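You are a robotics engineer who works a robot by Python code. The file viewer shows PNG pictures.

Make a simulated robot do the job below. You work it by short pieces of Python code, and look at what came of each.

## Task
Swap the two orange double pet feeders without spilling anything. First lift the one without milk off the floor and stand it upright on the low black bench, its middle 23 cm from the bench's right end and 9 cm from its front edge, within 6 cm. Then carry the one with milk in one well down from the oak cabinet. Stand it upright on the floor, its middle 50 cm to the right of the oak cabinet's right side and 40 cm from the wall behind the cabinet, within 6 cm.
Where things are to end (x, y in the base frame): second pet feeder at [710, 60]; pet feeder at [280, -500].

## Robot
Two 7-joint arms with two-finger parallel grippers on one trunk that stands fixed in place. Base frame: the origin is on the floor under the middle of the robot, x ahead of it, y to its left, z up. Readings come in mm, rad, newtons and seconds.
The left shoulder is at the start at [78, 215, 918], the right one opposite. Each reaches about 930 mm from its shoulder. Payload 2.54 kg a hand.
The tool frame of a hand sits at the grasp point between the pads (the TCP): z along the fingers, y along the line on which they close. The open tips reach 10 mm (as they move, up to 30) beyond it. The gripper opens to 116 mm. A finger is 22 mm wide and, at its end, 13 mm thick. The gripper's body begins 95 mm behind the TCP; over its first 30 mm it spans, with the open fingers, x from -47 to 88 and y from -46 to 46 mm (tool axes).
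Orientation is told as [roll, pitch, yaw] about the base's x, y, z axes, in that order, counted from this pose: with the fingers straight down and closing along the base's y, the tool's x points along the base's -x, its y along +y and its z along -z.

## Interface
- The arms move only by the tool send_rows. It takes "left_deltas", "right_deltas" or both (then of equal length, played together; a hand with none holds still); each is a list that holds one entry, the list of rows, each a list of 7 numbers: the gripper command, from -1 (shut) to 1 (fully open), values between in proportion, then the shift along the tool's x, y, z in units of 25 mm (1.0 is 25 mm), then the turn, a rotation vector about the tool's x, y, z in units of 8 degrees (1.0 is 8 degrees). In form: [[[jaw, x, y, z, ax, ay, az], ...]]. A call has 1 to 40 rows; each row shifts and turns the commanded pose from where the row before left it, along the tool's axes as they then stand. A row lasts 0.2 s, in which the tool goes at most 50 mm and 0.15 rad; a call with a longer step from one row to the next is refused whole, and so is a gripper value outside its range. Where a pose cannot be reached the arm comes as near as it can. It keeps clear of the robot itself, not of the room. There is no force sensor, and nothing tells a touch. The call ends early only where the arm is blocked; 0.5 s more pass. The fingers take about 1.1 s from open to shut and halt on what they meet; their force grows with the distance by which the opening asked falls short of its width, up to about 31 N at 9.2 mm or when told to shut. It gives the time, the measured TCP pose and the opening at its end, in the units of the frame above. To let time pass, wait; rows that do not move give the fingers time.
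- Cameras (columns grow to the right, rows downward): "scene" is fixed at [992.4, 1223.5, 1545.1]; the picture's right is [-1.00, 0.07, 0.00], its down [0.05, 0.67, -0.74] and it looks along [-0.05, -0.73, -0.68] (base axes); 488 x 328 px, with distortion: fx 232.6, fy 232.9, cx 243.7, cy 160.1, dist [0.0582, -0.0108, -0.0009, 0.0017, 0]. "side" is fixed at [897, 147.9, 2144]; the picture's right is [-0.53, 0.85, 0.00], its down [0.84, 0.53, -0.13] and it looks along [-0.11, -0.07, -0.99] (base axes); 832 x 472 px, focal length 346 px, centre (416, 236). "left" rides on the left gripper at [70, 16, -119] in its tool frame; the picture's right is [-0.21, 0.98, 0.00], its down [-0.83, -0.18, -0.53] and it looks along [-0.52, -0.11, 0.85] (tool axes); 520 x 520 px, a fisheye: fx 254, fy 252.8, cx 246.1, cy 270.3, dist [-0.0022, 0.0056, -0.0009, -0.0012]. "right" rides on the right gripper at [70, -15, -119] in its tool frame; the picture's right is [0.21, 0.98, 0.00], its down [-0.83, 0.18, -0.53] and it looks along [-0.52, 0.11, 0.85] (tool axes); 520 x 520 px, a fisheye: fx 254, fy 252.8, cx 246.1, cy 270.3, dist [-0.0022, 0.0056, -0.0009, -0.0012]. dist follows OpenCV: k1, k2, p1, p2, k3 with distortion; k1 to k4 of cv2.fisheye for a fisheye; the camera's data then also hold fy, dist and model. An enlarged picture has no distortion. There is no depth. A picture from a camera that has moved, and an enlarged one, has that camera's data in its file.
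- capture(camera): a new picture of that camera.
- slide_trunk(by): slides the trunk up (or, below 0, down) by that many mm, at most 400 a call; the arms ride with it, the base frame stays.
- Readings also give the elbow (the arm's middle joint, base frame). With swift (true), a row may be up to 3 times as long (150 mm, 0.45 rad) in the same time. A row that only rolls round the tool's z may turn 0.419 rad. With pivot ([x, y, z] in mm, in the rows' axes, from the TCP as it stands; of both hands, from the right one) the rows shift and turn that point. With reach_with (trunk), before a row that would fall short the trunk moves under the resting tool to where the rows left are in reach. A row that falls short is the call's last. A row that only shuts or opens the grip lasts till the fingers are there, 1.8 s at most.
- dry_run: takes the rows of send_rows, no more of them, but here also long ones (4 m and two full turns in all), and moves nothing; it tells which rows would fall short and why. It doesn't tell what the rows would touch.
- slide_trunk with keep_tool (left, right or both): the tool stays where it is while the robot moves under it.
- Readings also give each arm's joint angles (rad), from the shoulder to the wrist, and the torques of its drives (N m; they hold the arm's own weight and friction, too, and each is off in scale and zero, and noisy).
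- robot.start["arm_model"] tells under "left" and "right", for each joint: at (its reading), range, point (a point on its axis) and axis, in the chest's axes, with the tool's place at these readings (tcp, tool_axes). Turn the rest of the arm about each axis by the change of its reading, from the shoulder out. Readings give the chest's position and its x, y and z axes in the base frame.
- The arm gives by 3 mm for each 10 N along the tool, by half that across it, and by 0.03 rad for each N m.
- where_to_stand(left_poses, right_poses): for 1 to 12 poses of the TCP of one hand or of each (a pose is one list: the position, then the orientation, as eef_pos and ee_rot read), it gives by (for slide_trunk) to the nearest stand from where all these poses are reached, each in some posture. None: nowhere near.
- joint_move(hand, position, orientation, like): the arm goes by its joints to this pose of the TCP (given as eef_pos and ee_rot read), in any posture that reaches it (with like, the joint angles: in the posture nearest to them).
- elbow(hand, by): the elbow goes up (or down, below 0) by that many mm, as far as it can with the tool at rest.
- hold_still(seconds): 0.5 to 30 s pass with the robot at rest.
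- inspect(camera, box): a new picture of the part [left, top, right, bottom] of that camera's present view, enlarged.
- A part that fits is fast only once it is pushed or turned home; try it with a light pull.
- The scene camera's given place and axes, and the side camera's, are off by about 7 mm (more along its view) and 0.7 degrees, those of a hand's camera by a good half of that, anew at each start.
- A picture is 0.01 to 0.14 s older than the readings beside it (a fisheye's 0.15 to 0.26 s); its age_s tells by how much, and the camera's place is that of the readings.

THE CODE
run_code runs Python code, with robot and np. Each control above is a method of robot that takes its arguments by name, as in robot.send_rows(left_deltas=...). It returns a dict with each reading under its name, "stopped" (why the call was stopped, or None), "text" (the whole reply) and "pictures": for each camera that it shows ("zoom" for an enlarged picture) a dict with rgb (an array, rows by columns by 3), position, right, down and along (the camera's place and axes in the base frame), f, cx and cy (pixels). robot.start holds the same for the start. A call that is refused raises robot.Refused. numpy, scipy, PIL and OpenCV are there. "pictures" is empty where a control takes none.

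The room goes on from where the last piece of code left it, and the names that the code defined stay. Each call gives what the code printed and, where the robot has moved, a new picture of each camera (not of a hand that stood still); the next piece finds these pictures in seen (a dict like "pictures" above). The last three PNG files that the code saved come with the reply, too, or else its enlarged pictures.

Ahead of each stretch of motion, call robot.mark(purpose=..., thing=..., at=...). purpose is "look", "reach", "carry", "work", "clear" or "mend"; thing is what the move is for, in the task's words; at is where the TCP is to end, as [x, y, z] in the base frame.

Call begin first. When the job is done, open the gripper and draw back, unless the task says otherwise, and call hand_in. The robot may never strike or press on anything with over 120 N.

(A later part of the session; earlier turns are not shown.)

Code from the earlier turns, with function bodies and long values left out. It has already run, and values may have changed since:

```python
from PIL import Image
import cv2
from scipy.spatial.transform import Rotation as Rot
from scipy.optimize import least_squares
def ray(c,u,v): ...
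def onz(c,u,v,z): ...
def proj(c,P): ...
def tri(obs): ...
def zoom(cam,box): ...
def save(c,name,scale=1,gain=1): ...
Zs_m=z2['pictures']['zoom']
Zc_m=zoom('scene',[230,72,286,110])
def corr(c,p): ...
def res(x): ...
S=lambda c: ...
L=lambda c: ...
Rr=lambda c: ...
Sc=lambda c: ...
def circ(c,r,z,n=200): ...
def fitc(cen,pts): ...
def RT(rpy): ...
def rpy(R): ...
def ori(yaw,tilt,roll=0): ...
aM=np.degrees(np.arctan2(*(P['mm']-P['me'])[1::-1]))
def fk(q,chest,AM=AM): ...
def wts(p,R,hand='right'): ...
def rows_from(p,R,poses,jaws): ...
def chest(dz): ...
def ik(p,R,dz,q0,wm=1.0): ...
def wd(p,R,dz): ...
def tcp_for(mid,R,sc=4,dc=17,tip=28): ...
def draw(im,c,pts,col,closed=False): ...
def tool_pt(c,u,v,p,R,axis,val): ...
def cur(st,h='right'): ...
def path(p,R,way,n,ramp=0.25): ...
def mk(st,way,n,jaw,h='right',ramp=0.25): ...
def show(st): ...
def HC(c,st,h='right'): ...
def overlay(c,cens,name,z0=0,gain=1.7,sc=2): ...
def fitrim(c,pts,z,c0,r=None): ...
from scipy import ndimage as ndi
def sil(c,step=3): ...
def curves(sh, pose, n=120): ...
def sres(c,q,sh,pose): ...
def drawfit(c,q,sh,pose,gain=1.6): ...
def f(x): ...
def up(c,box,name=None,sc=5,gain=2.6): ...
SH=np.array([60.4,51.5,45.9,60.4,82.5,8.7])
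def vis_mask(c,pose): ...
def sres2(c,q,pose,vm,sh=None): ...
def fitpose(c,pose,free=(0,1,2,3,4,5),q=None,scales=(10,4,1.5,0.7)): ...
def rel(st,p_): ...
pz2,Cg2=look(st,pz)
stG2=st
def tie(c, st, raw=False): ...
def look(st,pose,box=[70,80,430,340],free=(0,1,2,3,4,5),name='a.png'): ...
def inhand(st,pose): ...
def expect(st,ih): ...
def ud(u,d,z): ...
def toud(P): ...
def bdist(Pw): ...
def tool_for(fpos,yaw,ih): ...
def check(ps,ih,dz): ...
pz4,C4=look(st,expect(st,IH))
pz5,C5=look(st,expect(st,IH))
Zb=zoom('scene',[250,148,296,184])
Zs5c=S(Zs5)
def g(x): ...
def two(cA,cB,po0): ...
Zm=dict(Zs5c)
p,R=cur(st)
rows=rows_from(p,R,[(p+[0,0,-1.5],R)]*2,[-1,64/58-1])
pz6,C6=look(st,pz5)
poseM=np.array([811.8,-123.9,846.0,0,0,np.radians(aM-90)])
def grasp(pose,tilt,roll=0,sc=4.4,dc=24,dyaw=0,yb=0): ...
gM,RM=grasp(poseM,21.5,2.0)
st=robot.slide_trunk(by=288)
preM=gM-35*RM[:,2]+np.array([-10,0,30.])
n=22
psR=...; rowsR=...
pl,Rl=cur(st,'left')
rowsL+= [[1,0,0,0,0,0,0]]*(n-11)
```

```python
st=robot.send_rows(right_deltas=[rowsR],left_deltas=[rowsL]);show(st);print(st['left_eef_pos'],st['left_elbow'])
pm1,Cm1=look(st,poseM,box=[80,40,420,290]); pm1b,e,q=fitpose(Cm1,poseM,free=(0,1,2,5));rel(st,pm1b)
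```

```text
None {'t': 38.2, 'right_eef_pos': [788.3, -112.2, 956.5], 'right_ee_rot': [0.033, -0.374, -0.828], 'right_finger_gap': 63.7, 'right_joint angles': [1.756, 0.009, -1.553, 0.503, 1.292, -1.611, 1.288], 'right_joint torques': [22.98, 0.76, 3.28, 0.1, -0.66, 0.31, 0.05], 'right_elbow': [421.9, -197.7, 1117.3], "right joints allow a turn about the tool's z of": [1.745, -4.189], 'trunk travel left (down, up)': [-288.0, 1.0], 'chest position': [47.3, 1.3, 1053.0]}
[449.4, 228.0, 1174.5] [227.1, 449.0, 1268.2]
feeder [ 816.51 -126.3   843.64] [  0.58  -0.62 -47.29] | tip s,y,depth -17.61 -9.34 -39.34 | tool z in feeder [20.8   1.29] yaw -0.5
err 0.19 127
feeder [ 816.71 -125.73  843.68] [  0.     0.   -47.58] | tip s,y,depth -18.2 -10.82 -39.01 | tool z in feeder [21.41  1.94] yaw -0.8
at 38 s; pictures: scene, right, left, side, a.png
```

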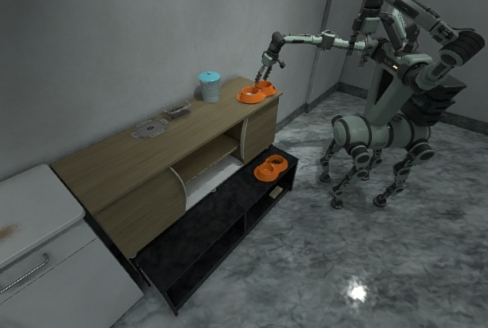

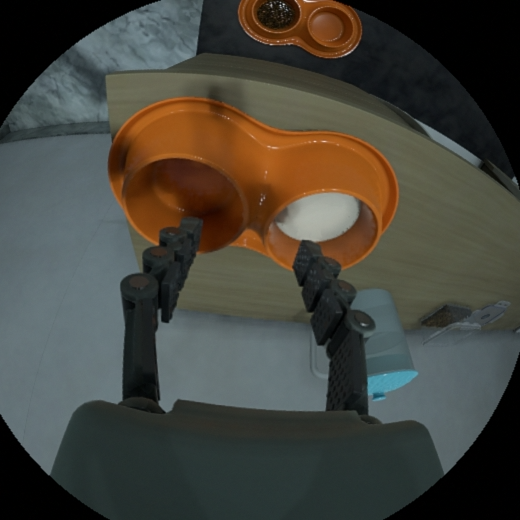

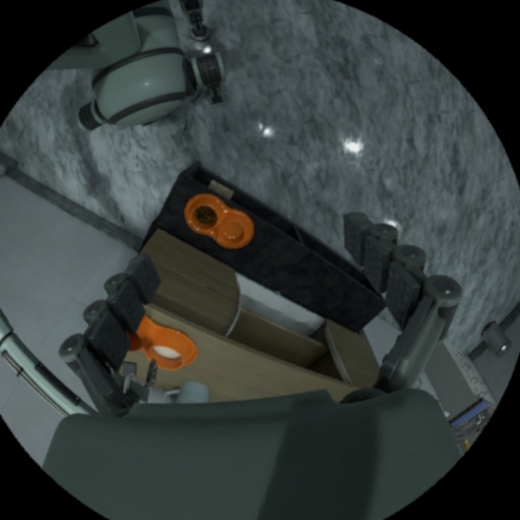

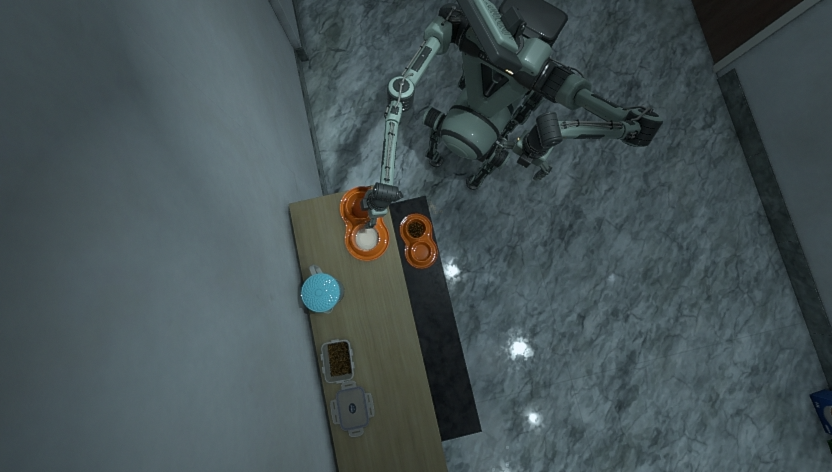

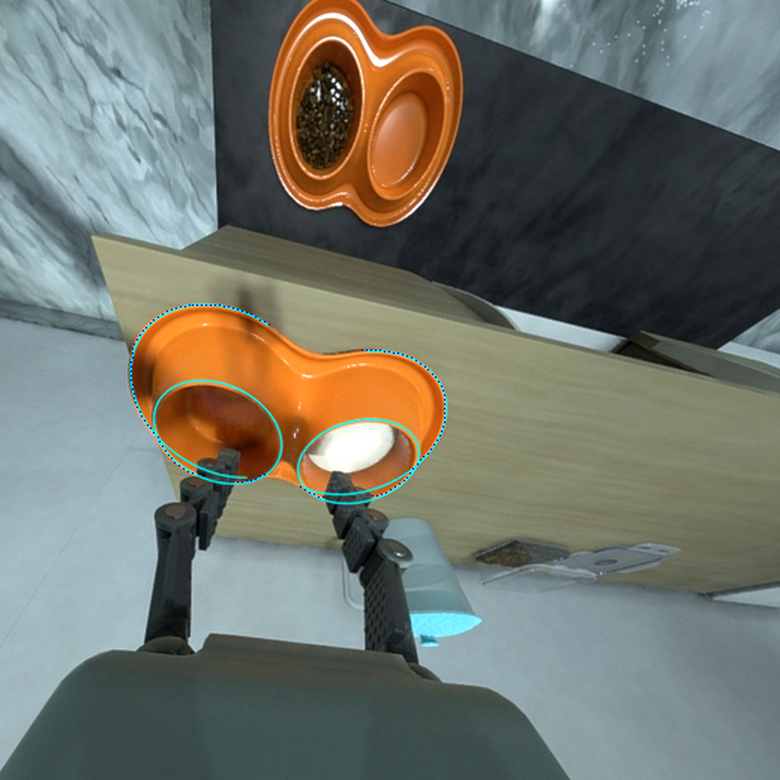

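```python
def edgefit(c,pose,free=(0,1,2,3,4,5)):
    im=cv2.GaussianBlur(c['rgb'].astype(np.float32),(0,0),0.6); k=im[...,0]-im[...,1]*1.15   # orange against grey, black or oak
    pose=np.array(pose,float); free=list(free)
    for it in range(3):
        vm=vis_mask(c,pose); pts=[]
        for cv,m in zip(curves(SH,pose),vm):
            uv=proj(c,cv); T=np.gradient(uv,axis=0); N=np.stack([T[:,1],-T[:,0]],1); N/=np.linalg.norm(N,axis=1)[:,None]
            for i in np.where(m)[0]:
                t=np.arange(-5,5.01,.25); xy=uv[i]+t[:,None]*N[i]
                if xy.min()<1 or xy.max()>c['rgb'].shape[0]-2: continue
                v=ndi.map_coordinates(k,[xy[:,1]-.5,xy[:,0]-.5],order=1)
                if v[0]<v[-1]: v=v[::-1];xy=xy[::-1]
                if v[:6].mean()-v[-6:].mean()<20: continue
                g_=np.maximum(0,-np.diff(v)); j=g_.argmax(); w=np.where(abs(np.arange(len(g_))-j)<=7,g_,0)
                pts.append(((xy[1:]+xy[:-1])/2*w[:,None]).sum(0)/w.sum())
        q=np.array(pts)
        def g(x):
            p_=pose.copy();p_[free]=x;return sres2(c,q,p_,vm)
        pose[free]=least_squares(g,pose[free],loss='cauchy',f_scale=0.5,x_scale=np.array([1,1,1,.01,.01,.01])[free]).x
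    return pose,np.median(abs(g(pose[free]))),q
for nm,c,s_,p_ in (('held floor',tie(Cg2,stG2),stG2,pz2),('held bench',tie(C4,stG2),stG2,pz2)):
    p2,e,q=edgefit(c,fitpose(c,p_)[0]);print(nm,round(e,2),len(q),end=' ');rel(s_,p2)
Cm2=tie(zoom('right',[100,90,405,280]),st)
for fr in((0,1,2,3,4,5),(0,1,2,5)):
    pm2,e,q=edgefit(Cm2,pm1b,fr);print(round(e,2),len(q),end=' ');rel(st,pm2)
Image.fromarray(drawfit(Cm2,q,SH,pm2,1.3)).resize((1040,1040),Image.LANCZOS).save('a.png')
```

```text
held floor 0.26 224 feeder [ 407.78 -665.77    3.93] [  0.1   -0.18 -22.11] | tip s,y,depth 4.8 -2.11 24.69 | tool z in feeder [21.08 -1.22] yaw 0.2
held bench 0.26 220 feeder [ 407.84 -665.65    4.3 ] [  0.04  -0.24 -22.1 ] | tip s,y,depth 4.81 -2.26 25.07 | tool z in feeder [21.02 -1.16] yaw 0.2
0.13 210 feeder [ 815.91 -125.98  845.66] [  0.25  -0.91 -47.33] | tip s,y,depth -16.56 -9.63 -37.34 | tool z in feeder [20.51  1.62] yaw -0.6
0.32 211 feeder [ 815.89 -125.64  845.66] [  0.     0.   -47.53] | tip s,y,depth -17.59 -10.27 -37.03 | tool z in feeder [21.41  1.92] yaw -0.8
at 38 s; pictures: a.png
```

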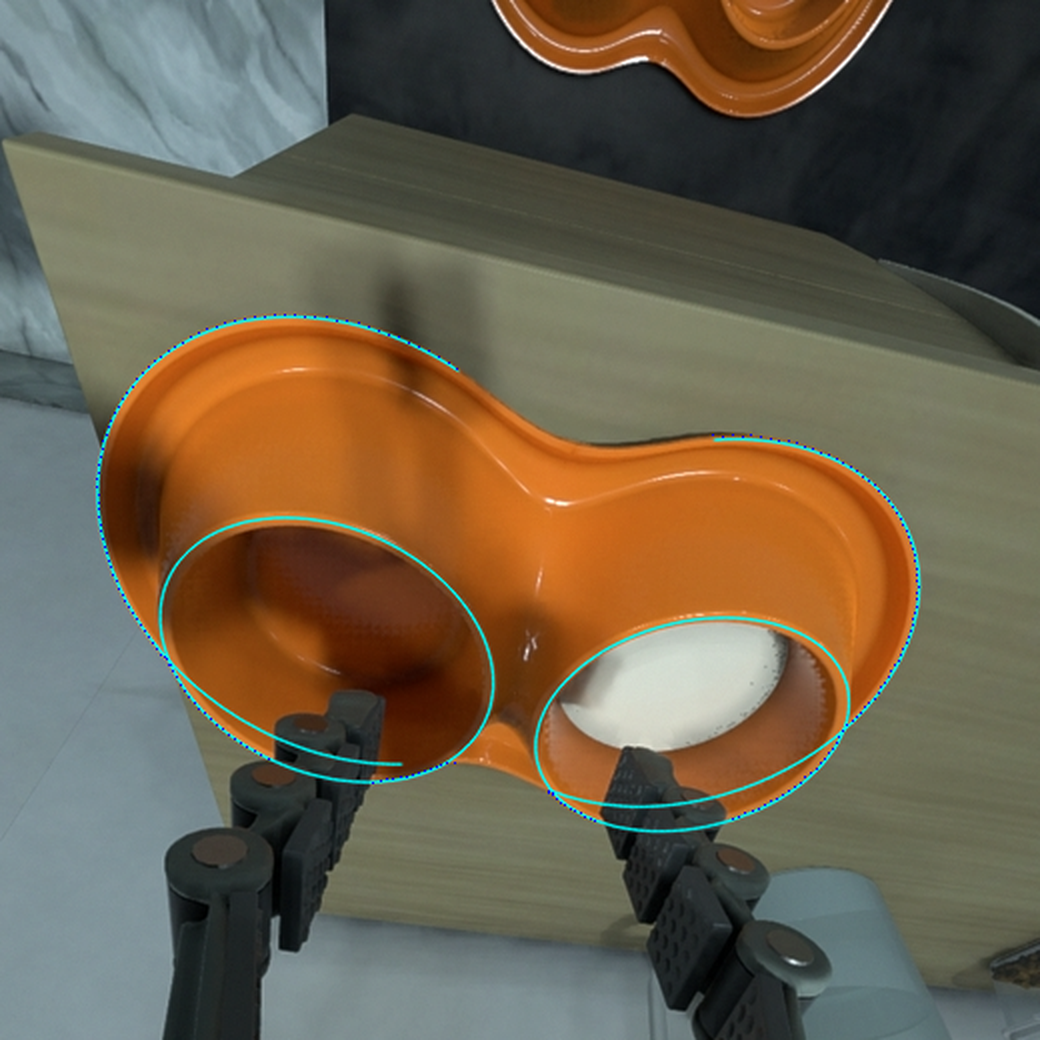

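```python
cenM=pm2[:3]+Rot.from_euler('xyz',pm2[3:]).apply([0,60.4,0])
for z in (852,856,860,864): print(z-(pm2[2]+SH[2]),[round(np.linalg.norm(onz(Cm2,u/2,v/2,z)[:2]-cenM[:2]),1) for u,v in((660,750),(564,705),(783,660),(740,722))])
pm2[5]=np.radians(-47.4)
gM,RM=grasp(pm2,21.5,2.6,sc=4.5,dc=24.8,yb=-2.2,dyaw=0.7);print(gM,wd(gM,RM,134))
rows,ps=mk(st,[(gM-25*RM[:,2]+[0,0,4],RM),(gM,RM)],8,64/58-1,ramp=0.45)
d=robot.dry_run(right_deltas=[rows+rows_from(gM,RM,[(gM+[-3,0,15],RM)],[0])])['text'];print(d)
def look(st,pose,box=[55,80,445,335],name='a.png',gain=1.4):
    c=tie(zoom('right',box),st); p_,e,q=edgefit(c,fitpose(c,pose)[0]); rel(st,p_);print('err',round(e,2),len(q))
    Image.fromarray(drawfit(c,q,SH,p_,gain)).resize((900,900),Image.LANCZOS).save(name)
    return p_,c
if d.startswith('every'):
    st=robot.send_rows(right_deltas=[rows]);show(st); pm3,Cm3=look(st,pm2,box=[70,80,430,340])
```

```text
-39.56235587347555 [np.float64(45.1), np.float64(43.0), np.float64(42.2), np.float64(44.7)]
-35.56235587347555 [np.float64(40.8), np.float64(41.9), np.float64(40.7), np.float64(40.9)]
-31.562355873475553 [np.float64(36.4), np.float64(41.1), np.float64(39.5), np.float64(37.2)]
-27.562355873475553 [np.float64(32.1), np.float64(40.6), np.float64(38.6), np.float64(33.6)]
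[ 808.8  -123.38  894.65] 682.1804530802318
max step 13.1 mm 0.008 rad
every row is in reach
None {'t': 40.0, 'right_eef_pos': [808.2, -123.8, 896.1], 'right_ee_rot': [0.048, -0.374, -0.816], 'right_finger_gap': 63.7, 'right_joint angles': [1.66, 0.0, -1.548, 0.438, 1.248, -1.496, 1.244], 'right_joint torques': [23.84, 0.0, 3.09, 0.65, -0.62, 0.3, 0.0], 'right_elbow': [427.2, -197.4, 1085.5], "right joints allow a turn about the tool's z of": [1.745, -4.189], 'trunk travel left (down, up)': [-288.0, 1.0], 'chest position': [47.4, 1.2, 1053.0]}
feeder [ 814.84 -125.19  843.66] [  0.17  -0.3  -47.44] | tip s,y,depth 5.54 -2.31 21.38 | tool z in feeder [21.07  2.84] yaw -1.7
err 0.26 228
at 40 s; pictures: scene, right, side, a.png
```

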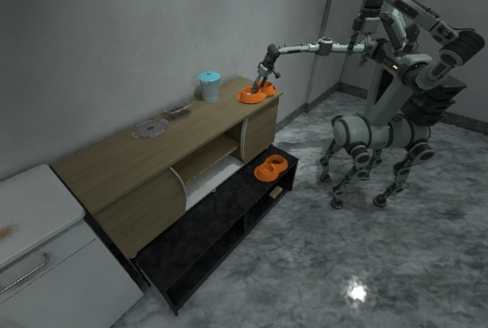

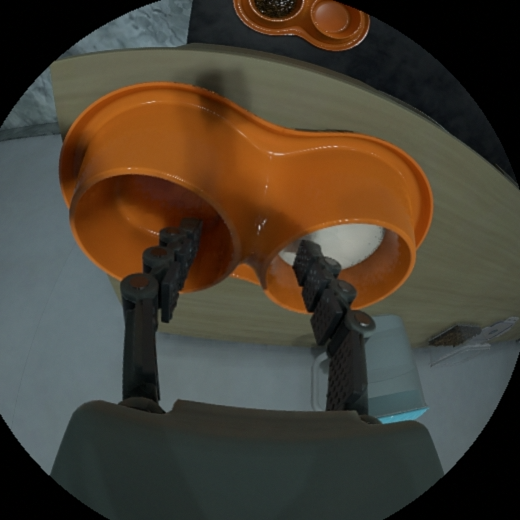

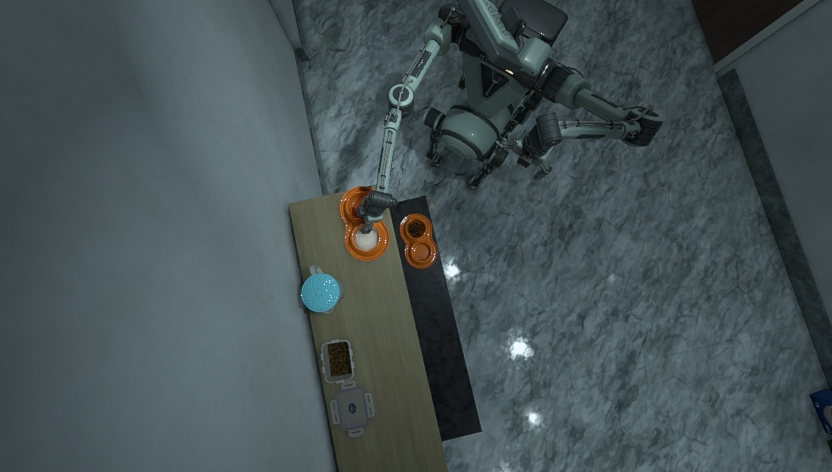

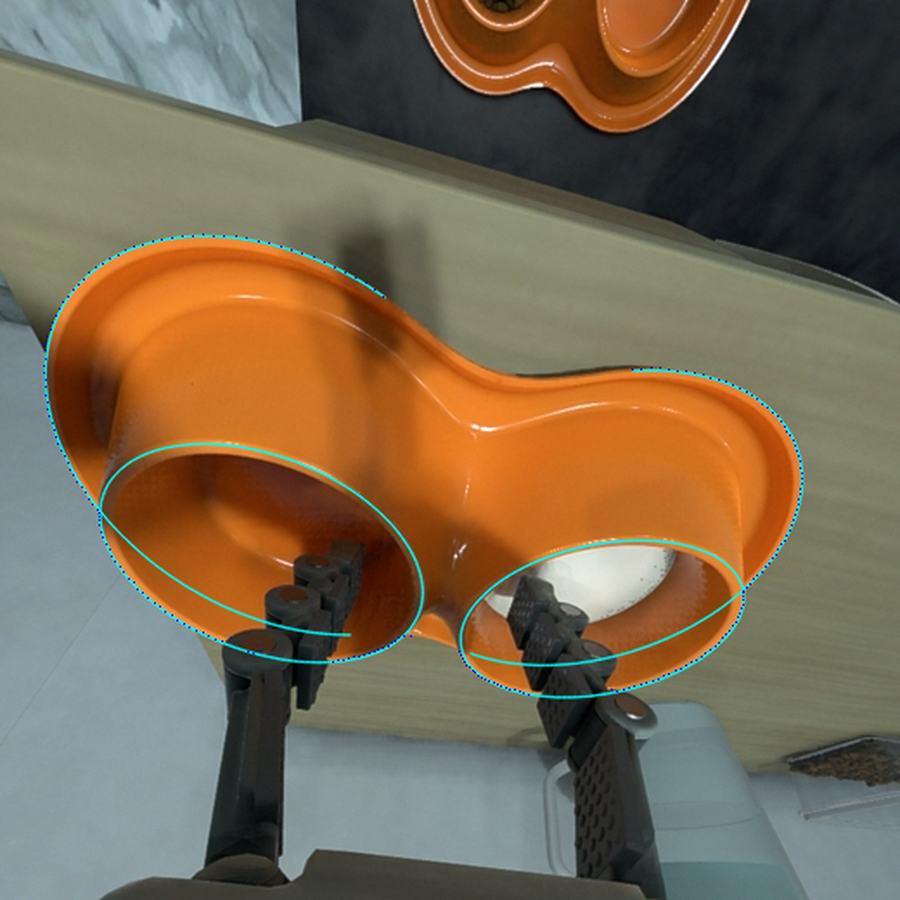

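```python
p,R=cur(st); Rf=Rot.from_euler('xyz',pm3[3:]).as_matrix()
R2=Rot.from_euler('z',-1.6,degrees=True).as_matrix()@R
tgt=p+30*R[:,2]+Rf@np.array([-0.7,0,-3.6])-30*R2[:,2]; print(wd(tgt,R2,134))
rows=rows_from(p,R,[(tgt,R2)]*3,[-0.1,-0.2,-1])
st=robot.send_rows(right_deltas=[rows]);show(st); pm4,Cm4=look(st,pm3,box=[70,80,430,340]); stG3=st
```

```text
682.8318888314657
None {'t': 41.7, 'right_eef_pos': [807.6, -123.9, 891.8], 'right_ee_rot': [0.049, -0.375, -0.843], 'right_finger_gap': 38.1, 'right_joint angles': [1.653, -0.01, -1.55, 0.424, 1.241, -1.497, 1.269], 'right_joint torques': [23.83, -0.41, 2.75, 0.11, -0.57, 0.3, -0.01], 'right_elbow': [427.1, -191.0, 1079.0], "right joints allow a turn about the tool's z of": [1.745, -4.189], 'trunk travel left (down, up)': [-288.0, 1.0], 'chest position': [47.3, 1.3, 1053.0]}
feeder [ 813.14 -124.87  845.75] [  0.11  -0.24 -47.43] | tip s,y,depth 6.61 -2.09 27.76 | tool z in feeder [21.27  2.38] yaw -0.1
err 0.28 225
at 42 s; pictures: scene, right, side, a.png
```

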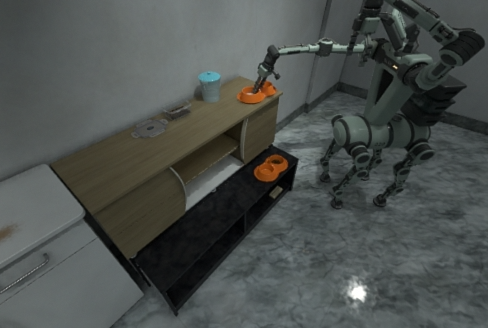

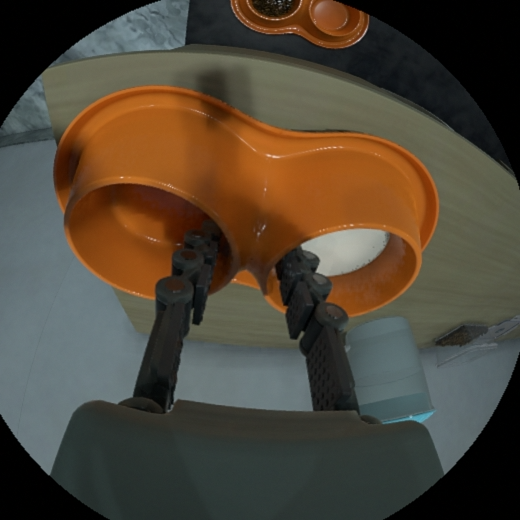

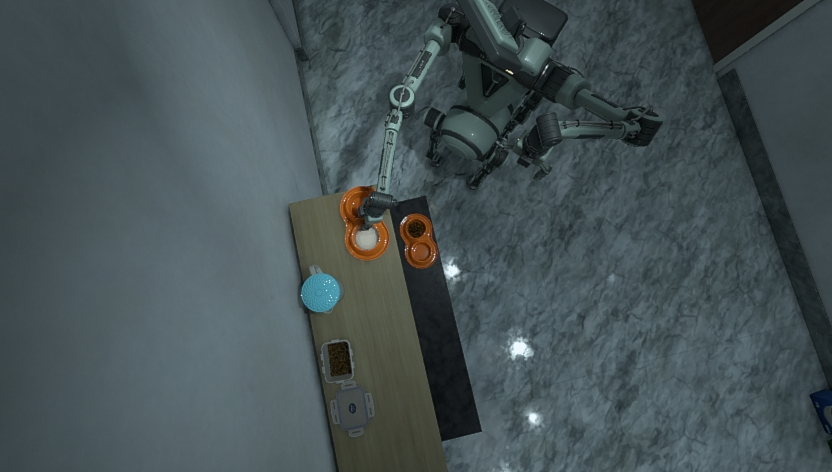

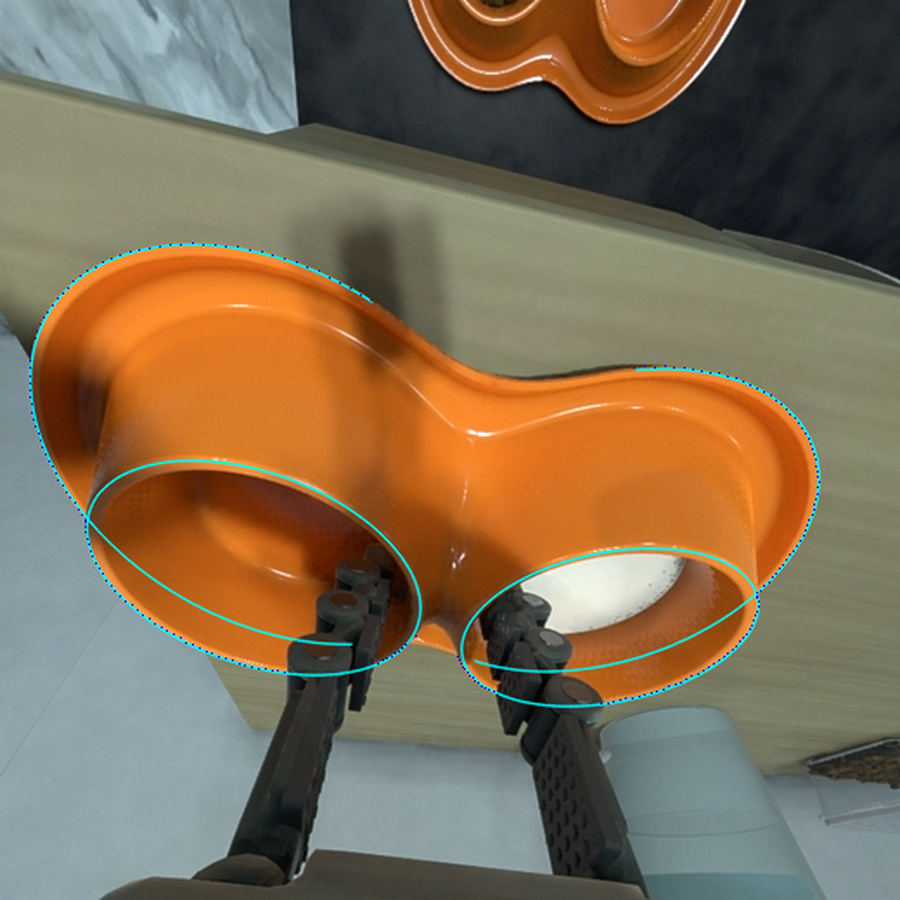

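```python
Zc_m2=zoom('scene',[230,72,286,110]); Zs_m2=zoom('side',[320,175,420,275])
def fine(c,pose,free): return edgefit(c,pose,free)
def edgefit_any(c,pose,free):
    c=dict(c); h,w=c['rgb'].shape[:2]; n=max(h,w); im=np.zeros((n,n,3),np.uint8); im[:h,:w]=c['rgb']; c['rgb']=im; return edgefit(c,pose,free)
for nm,c,fr in (('scene0',Sc(Zc_m),(0,2,5)),('scene1',Sc(Zc_m2),(0,2,5)),('side0',S(Zs_m),(0,1,5)),('side1',S(Zs_m2),(0,1,5))):
    p_,e,q=edgefit_any(c,poseM,fr);print(nm,p_[:3],np.degrees(p_[5]).round(2),round(e,2),len(q))
a=Zc_m['rgb'];b=Zc_m2['rgb']
Image.fromarray(np.vstack([np.hstack([a,b]),np.hstack([np.stack([a[...,0],b[...,0],b[...,0]],2),np.clip(abs(a.astype(int)-b)*4,0,255).astype(np.uint8)])])).resize((1600,1072)).save('a.png')
```

```text
scene0 [ 810.66 -123.9   846.69] -48.51 0.54 278
scene1 [ 809.64 -123.9   846.77] -48.58 0.47 243
side0 [ 811.69 -124.2   846.  ] -46.82 0.57 240
side1 [ 810.82 -124.66  846.  ] -46.85 0.39 207
at 42 s; pictures: a.png
```

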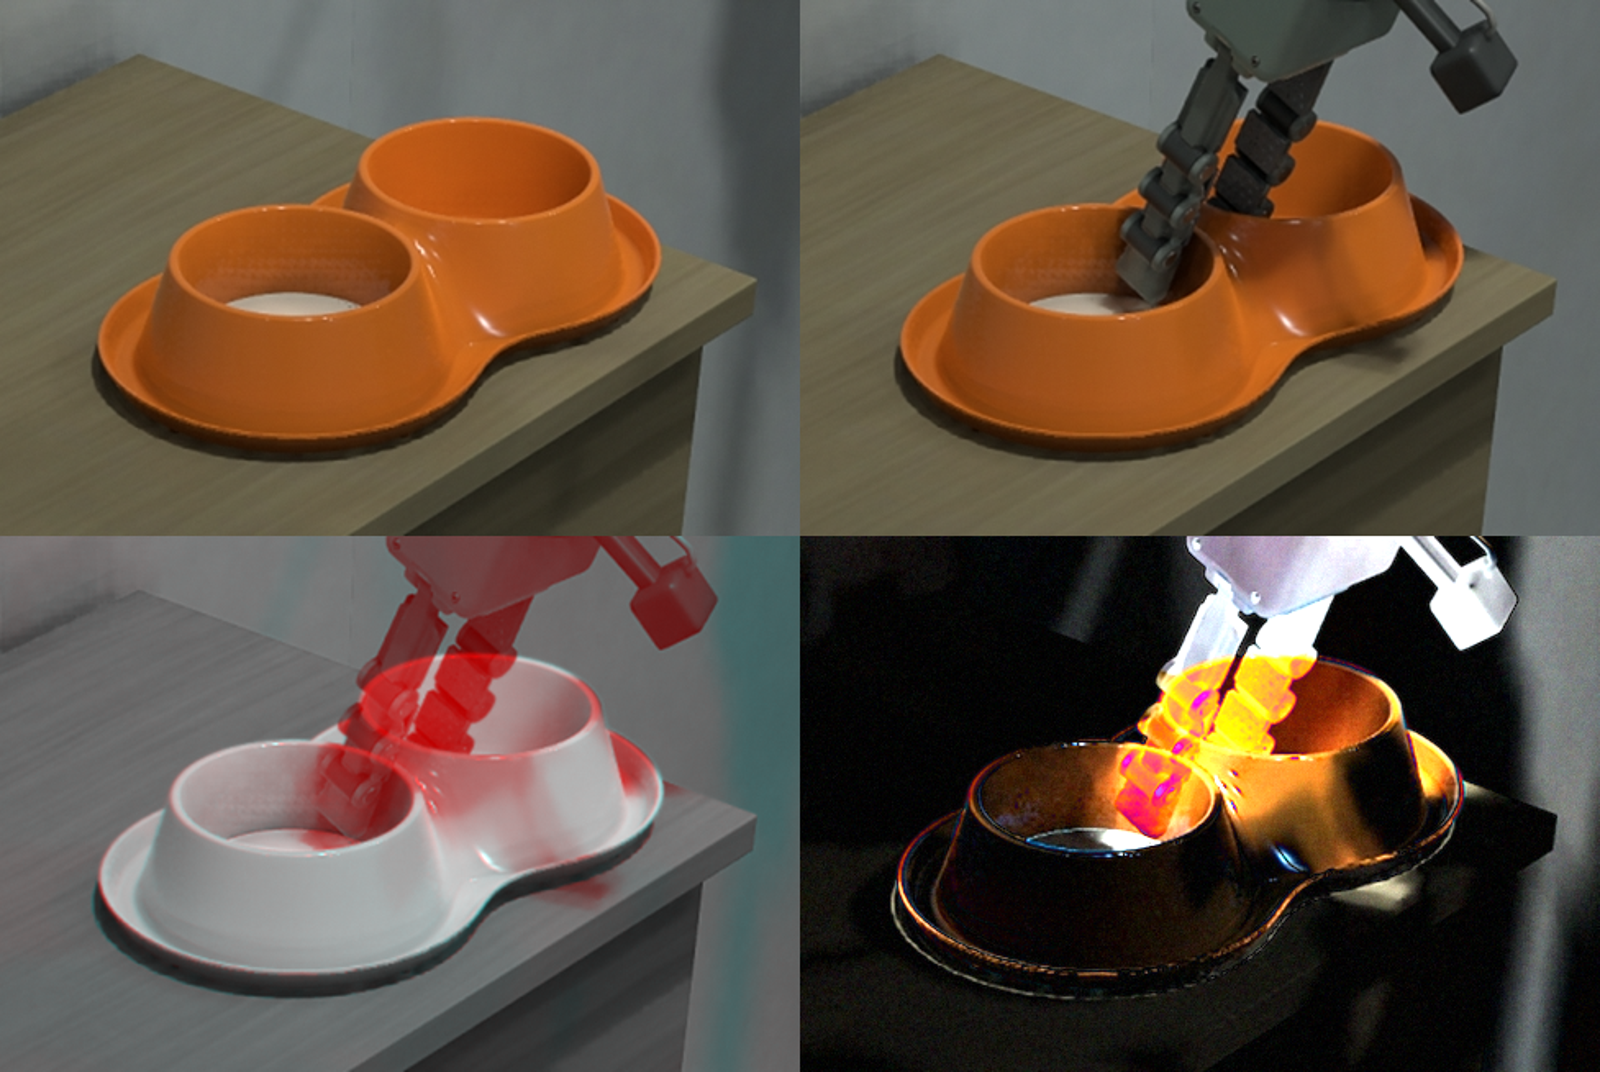

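```python
p,R=cur(st); Rf=Rot.from_euler('xyz',pm4[3:]).as_matrix()
tgt=p+Rf@np.array([-2.7,0,2.8])
robot.mark(purpose='mend',thing='pet feeder with milk',at=[float(v) for v in tgt])
j=47/58-1
st=robot.send_rows(right_deltas=[rows_from(p,R,[(p,R),(tgt,R)],[j,j])]);show(st); pm5,Cm5=look(st,pm4,box=[70,80,430,340])
```

```text
None {'t': 42.9, 'right_eef_pos': [807.3, -121.0, 895.1], 'right_ee_rot': [0.048, -0.377, -0.842], 'right_finger_gap': 46.7, 'right_joint angles': [1.656, -0.012, -1.548, 0.426, 1.241, -1.503, 1.272], 'right_joint torques': [24.14, -0.26, 2.91, -0.26, -0.58, 0.26, -0.08], 'right_elbow': [426.1, -191.3, 1082.5], "right joints allow a turn about the tool's z of": [1.745, -4.189], 'trunk travel left (down, up)': [-288.0, 1.0], 'chest position': [47.2, 1.3, 1053.0]}
feeder [ 812.83 -122.85  848.5 ] [  0.05  -0.42 -47.39] | tip s,y,depth 6.08 -1.52 27.21 | tool z in feeder [21.2   2.39] yaw -0.1
err 0.32 228
at 43 s; pictures: scene, right, side, a.png
```

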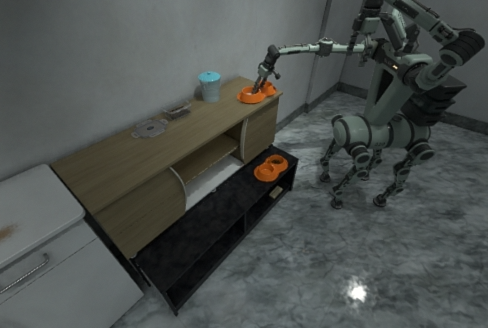

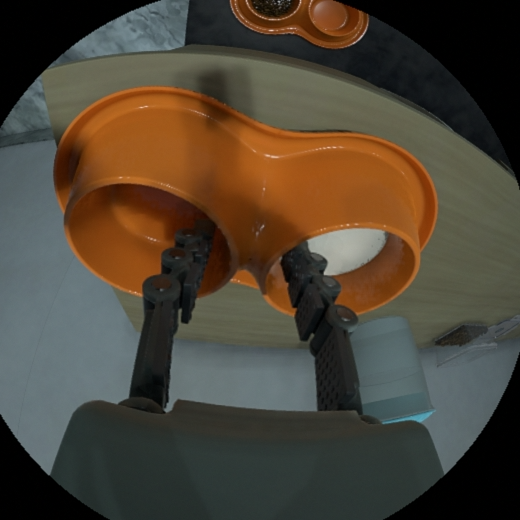

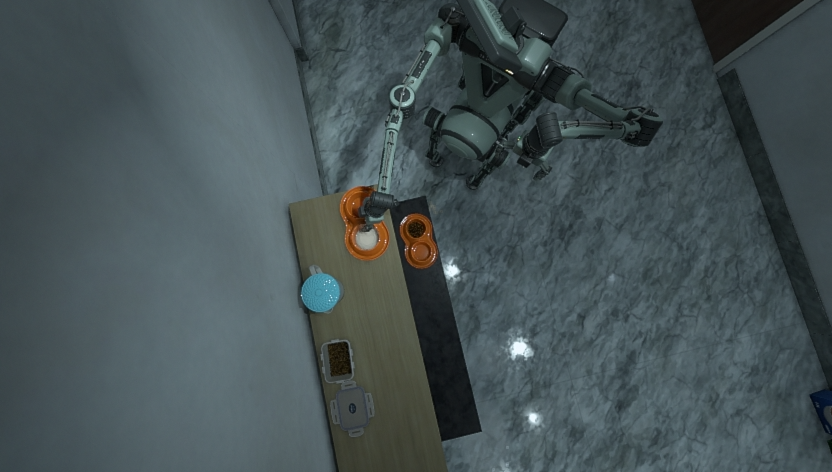

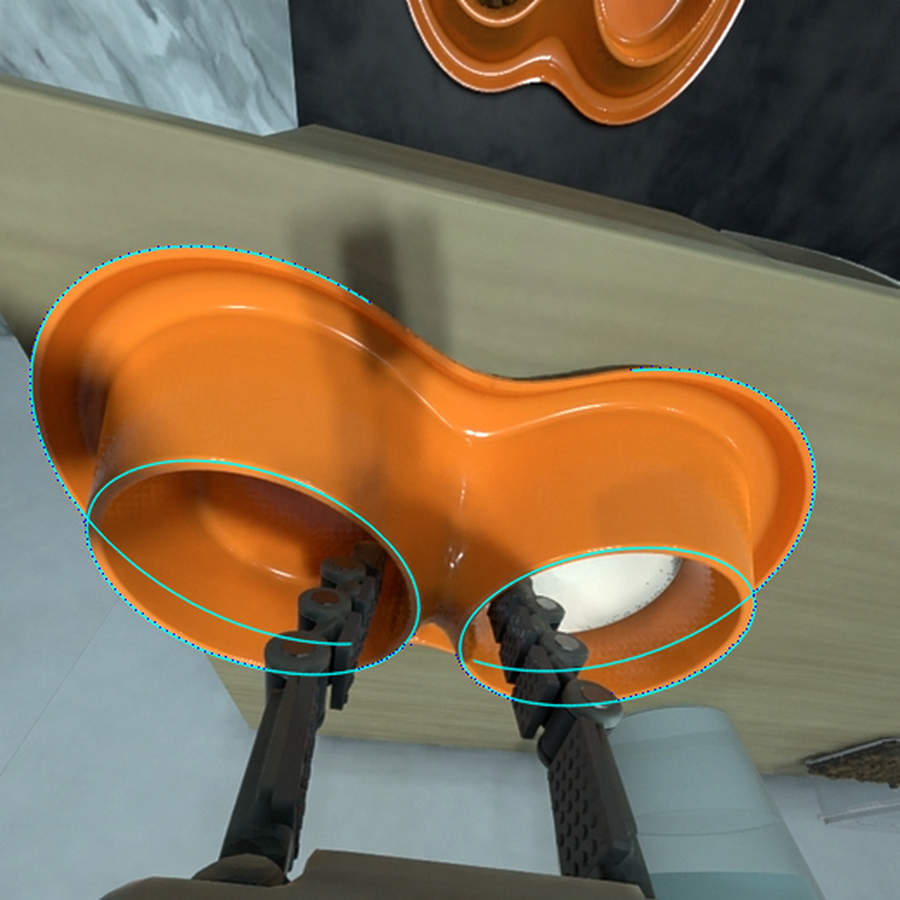

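```python
r=robot.capture(camera='right'); print(r['text']); print({k:v for k,v in r['pictures']['right'].items() if k!='rgb'})
pm5,Cm5=look(st,pm4,box=[70,80,430,340])
for s_ in (stG3,st): print(fk(s_['right_joint angles'],np.array(s_['chest position']))[0],s_['right_eef_pos'])
```

```text
taken
{'position': array([718.8, -53. , 978.7]), 'right': array([ 0.58,  0.81, -0.03]), 'down': array([ 0.49, -0.32,  0.81]), 'along': array([ 0.64, -0.49, -0.59]), 'f': 254.0, 'cx': 246.1, 'cy': 270.3, 'fy': 252.8, 'dist': array([-0.  ,  0.01, -0.  , -0.  ]), 'model': 'fisheye', 'age_s': 0.238}
feeder [ 812.83 -122.84  848.5 ] [  0.05  -0.43 -47.39] | tip s,y,depth 6.09 -1.54 27.21 | tool z in feeder [21.19  2.39] yaw -0.1
err 0.32 228
[ 807.23 -122.25  892.38] [807.6, -123.9, 891.8]
[ 806.03 -120.27  894.51] [807.3, -121.0, 895.1]
at 43 s; pictures: a.png
```

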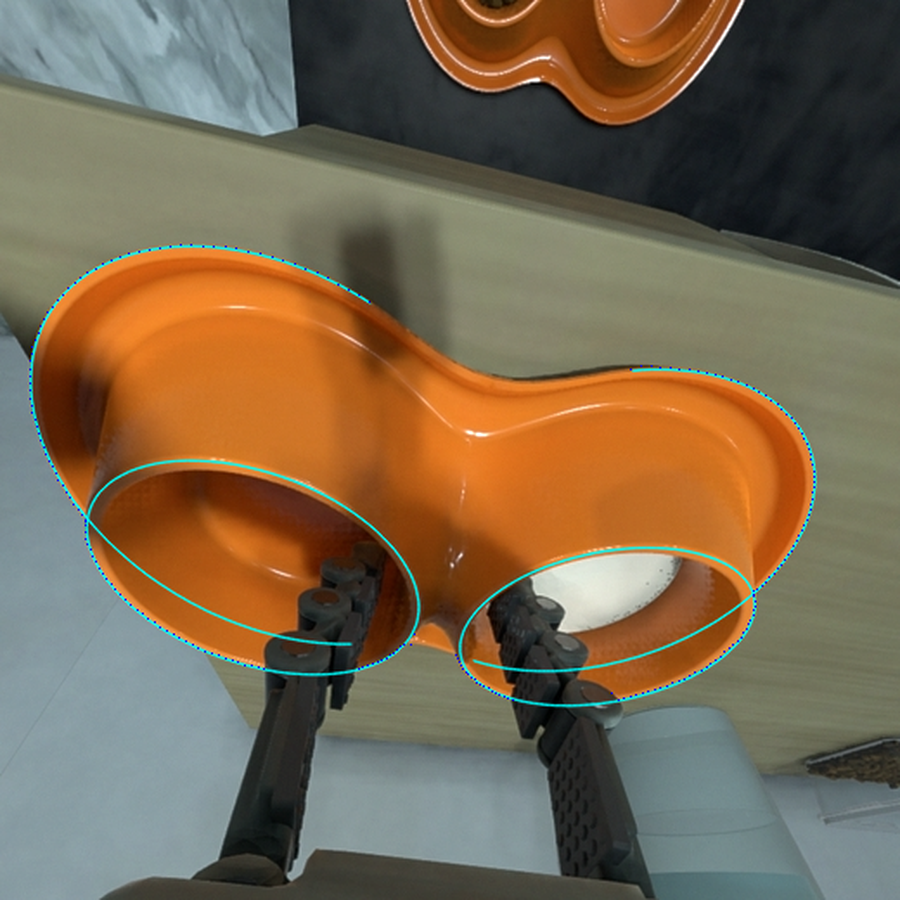

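```python
st=robot.send_rows(right_deltas=[[[-1,0,0,0,0,0,0]]]);show(st); pm6,Cm6=look(st,pm4,box=[70,80,430,340]); stG3=st
```

```text
None {'t': 43.8, 'right_eef_pos': [807.3, -121.0, 895.2], 'right_ee_rot': [0.049, -0.375, -0.843], 'right_finger_gap': 36.2, 'right_joint angles': [1.656, -0.012, -1.546, 0.426, 1.241, -1.503, 1.271], 'right_joint torques': [23.69, 0.14, 3.03, 0.24, -0.54, 0.35, -0.05], 'right_elbow': [426.1, -191.3, 1082.5], "right joints allow a turn about the tool's z of": [1.745, -4.189], 'trunk travel left (down, up)': [-288.0, 1.0], 'chest position': [47.3, 1.3, 1053.0]}
feeder [ 814.54 -123.66  846.64] [  0.1   -0.29 -47.41] | tip s,y,depth 4.24 -2.19 25.24 | tool z in feeder [21.21  2.38] yaw -0.1
err 0.3 224
at 44 s; pictures: scene, right, side, a.png
```

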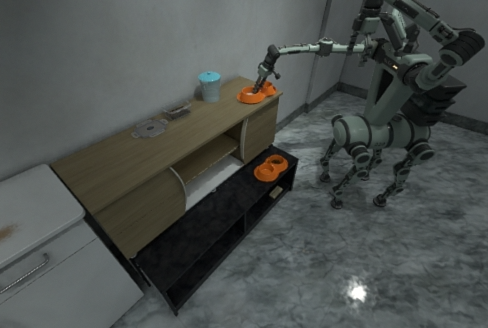

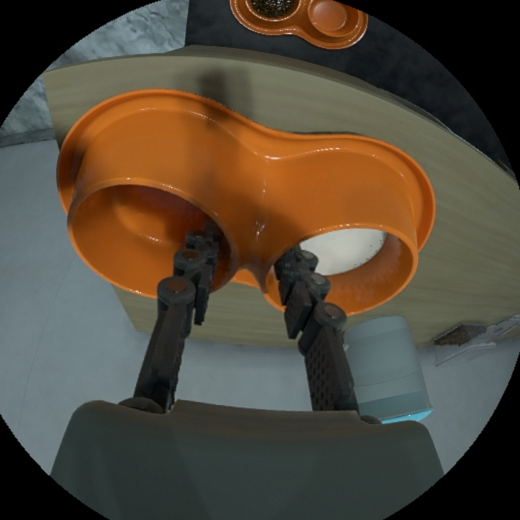

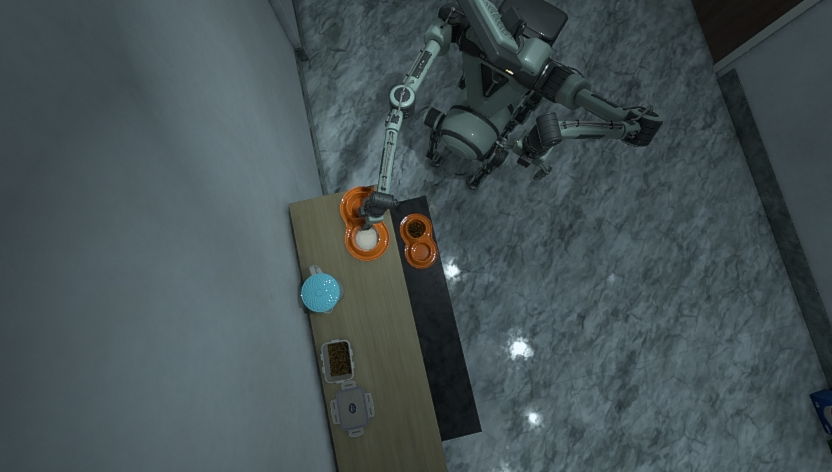

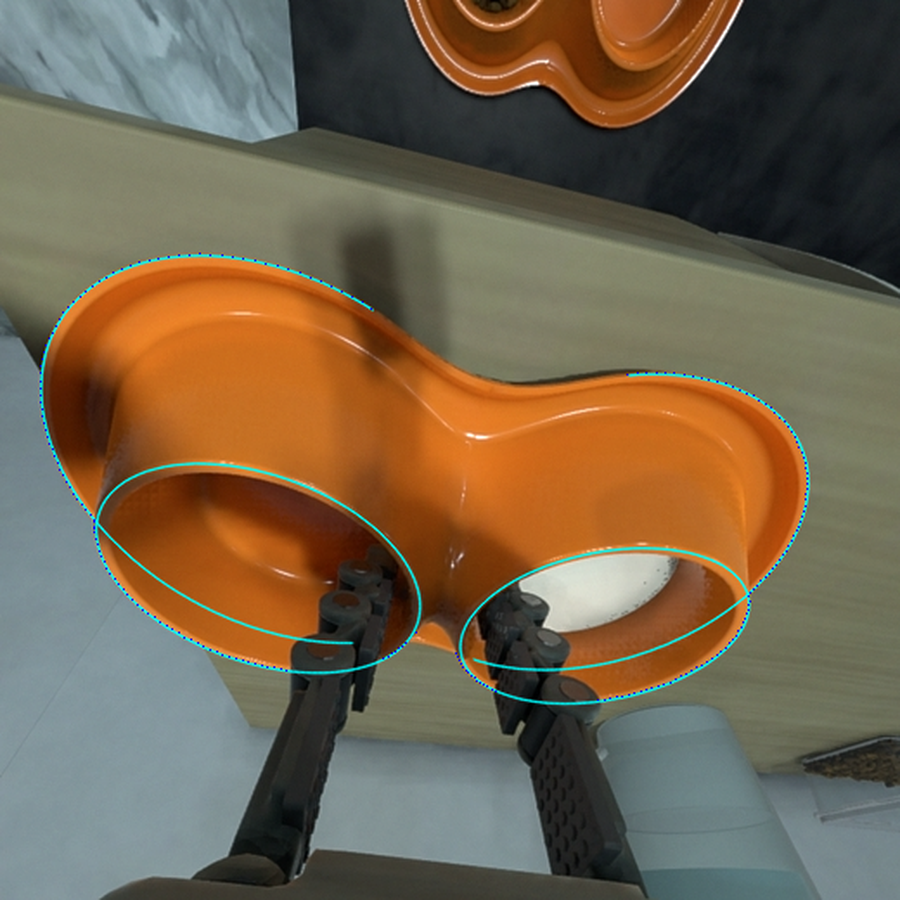

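```python
pm6l=pm6.copy();pm6l[3:5]=0
IH2=inhand(stG3,pm6l); hTCP=stG3['right_eef_pos'][2]-841.8
gP,RP=tool_for([280,-500,4],-45,IH2)
robot.mark(purpose='carry',thing='pet feeder with milk',at=[float(v) for v in gP])
p,R=cur(st)
rows,ps=mk(st,[(p+[-2,0,10],R)],5,-1,ramp=0.5)
st=robot.send_rows(right_deltas=[rows]);show(st); pm7,Cm7=look(st,expect(st,IH2),box=[70,80,430,340])
save(zoom('scene',[230,72,286,110]),'b.png',2,1.2)
```

```text
max step 3.5 mm 0.0 rad
None {'t': 45.0, 'right_eef_pos': [804.3, -120.1, 904.2], 'right_ee_rot': [0.047, -0.375, -0.843], 'right_finger_gap': 36.2, 'right_joint angles': [1.691, -0.002, -1.62, 0.452, 1.319, -1.508, 1.285], 'right_joint torques': [25.12, -0.14, 3.53, -0.57, -0.64, 0.25, -0.03], 'right_elbow': [424.9, -194.3, 1091.4], "right joints allow a turn about the tool's z of": [1.745, -4.189], 'trunk travel left (down, up)': [-288.0, 1.0], 'chest position': [48.5, 0.4, 1050.5]}
feeder [ 811.46 -122.86  855.62] [ -0.04  -0.34 -47.54] | tip s,y,depth 4.24 -2.18 25.23 | tool z in feeder [21.16  2.45] yaw -0.2
err 0.26 224
at 45 s; pictures: scene, right, side, a.png, b.png
```

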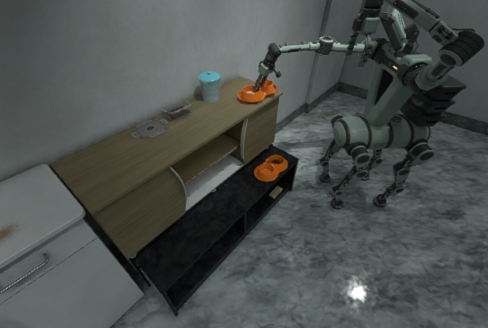

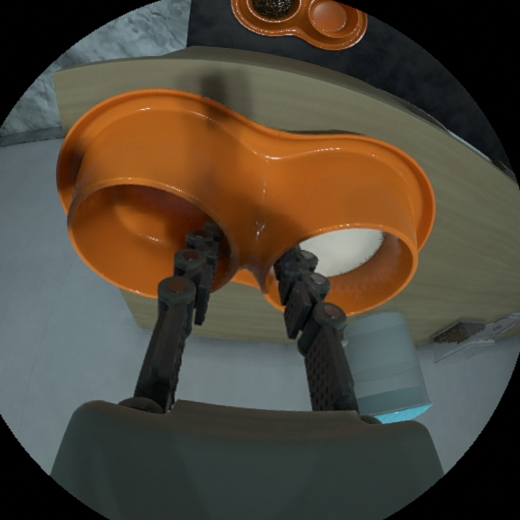

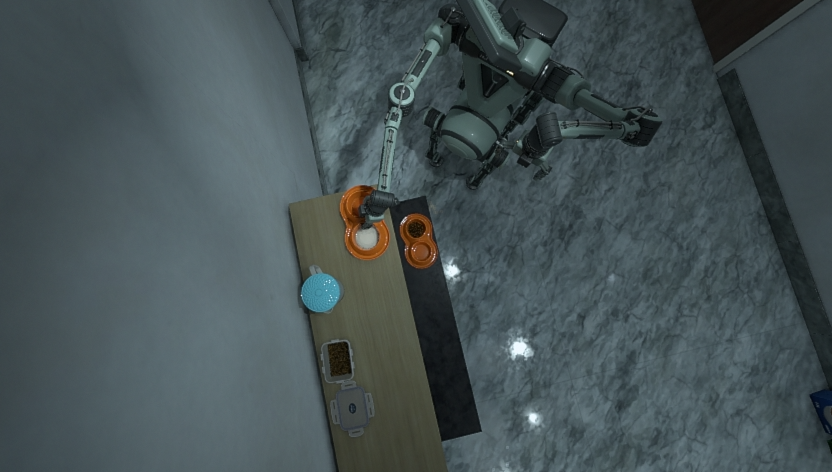

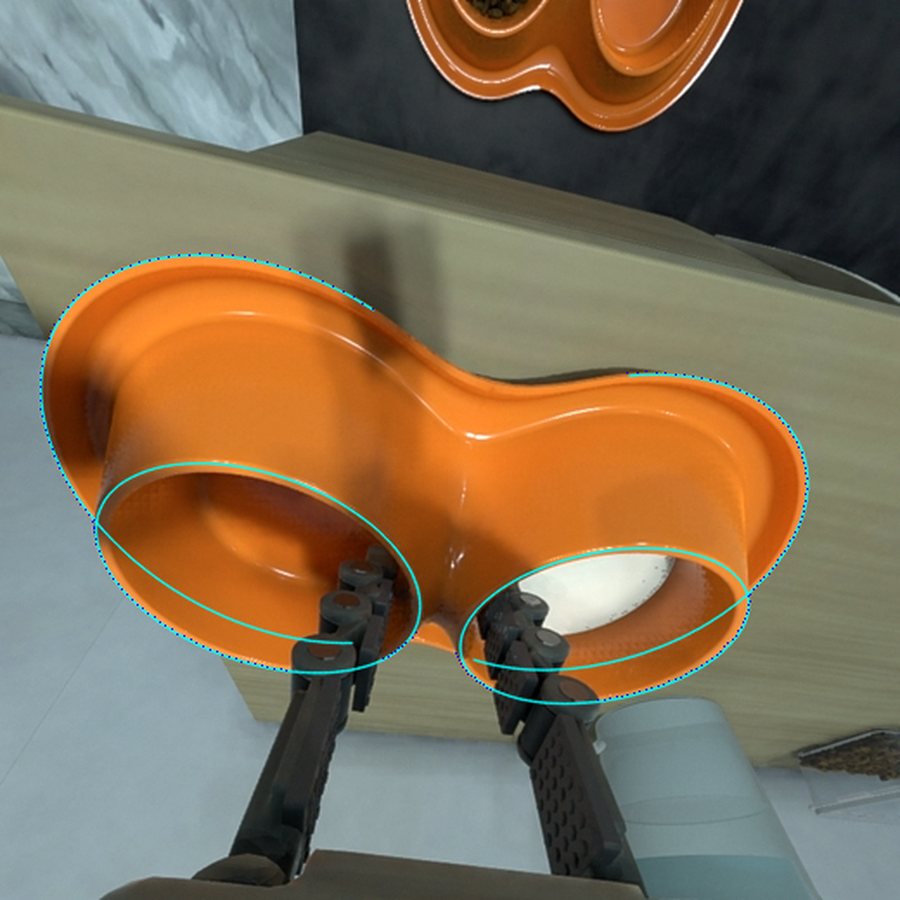

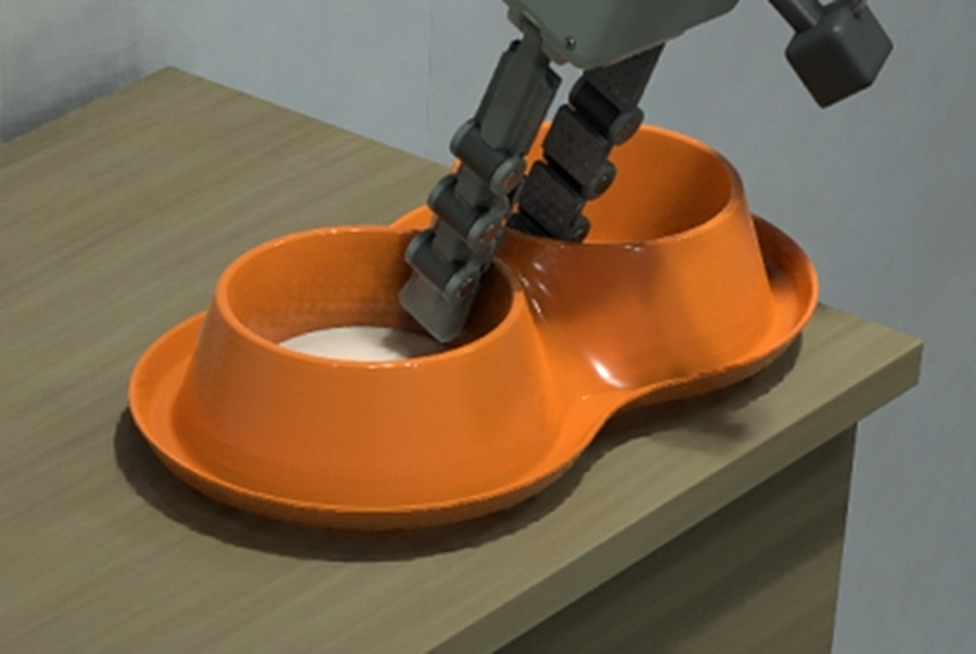

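```python
print(toud(pm7[:3]))
wayF=[(ud(110,290,874),-47.4),(ud(-110,282,880),-47),(ud(-235,265,790),-46.5),(ud(-380,222,520),-45.6),(np.array([283,-499,300.]),-45),(np.array([280,-500,235.]),-45)]
way=[tool_for(a,b,IH2) for a,b in wayF]
rows,ps=mk(st,way,40,-1,ramp=0.22);check(ps,IH2,132)
print([toud(p_+R_@IH2[0])[0].round().tolist() for p_,R_ in ps[:22]])
print(robot.dry_run(right_deltas=[rows])['text'])
print(robot.dry_run(right_deltas=[rows_from(*cur(st),ps[1::2]+[(ps[-1][0]-[0,0,32],ps[-1][1])],[-1]*21)])['text'])
V=np.diff(np.array([cur(st)[0]]*2+[p for p,_ in ps]+[ps[-1][0]]),2,axis=0)/0.04/1000;print('max acc',np.linalg.norm(V,axis=1).max())
print('max feeder tilt',max(np.degrees(np.arccos((R_@IH2[1])[2,2])) for _,R_ in ps))
```

```text
[[167.77 292.19 855.62]]
max step 35.5 mm 0.002 rad
{('hand', 'bench'): 368, ('hand', 'stand'): 357, ('hand', 'cab'): 50, ('hand', 'top'): 28, ('hand', 'wall'): 243, ('feeder', 'bench'): 288, ('feeder', 'stand'): 277, ('feeder', 'cab'): 36, ('feeder', 'top'): 14, ('feeder', 'wall'): 187}
wrist reach [680, 676, 667, 655, 639, 618, 595, 570, 544, 520, 497, 475, 455, 433, 411, 392, 376, 363, 353, 347, 344, 345, 349, 357, 367, 380, 394, 410, 427, 447, 468, 490, 514, 537, 558, 577, 591, 601, 606, 607]
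[[166.0, 292.0, 856.0], [161.0, 292.0, 858.0], [151.0, 292.0, 862.0], [136.0, 291.0, 868.0], [116.0, 290.0, 873.0], [91.0, 289.0, 875.0], [62.0, 289.0, 876.0], [30.0, 288.0, 878.0], [-4.0, 287.0, 879.0], [-37.0, 286.0, 879.0], [-68.0, 285.0, 880.0], [-99.0, 283.0, 880.0], [-127.0, 280.0, 877.0], [-156.0, 277.0, 864.0], [-183.0, 274.0, 844.0], [-209.0, 270.0, 819.0], [-231.0, 266.0, 795.0], [-250.0, 261.0, 772.0], [-268.0, 257.0, 747.0], [-284.0, 253.0, 721.0], [-300.0, 248.0, 693.0], [-314.0, 244.0, 664.0]]
every row is in reach
every row is in reach
max acc 0.2659475969325341
code43:10: RuntimeWarning: invalid value encountered in arccos
  print('max feeder tilt',max(np.degrees(np.arccos((R_@IH2[1])[2,2])) for _,R_ in ps))
max feeder tilt 0.10363664237020327
at 45 s; pictures: scene, side
```

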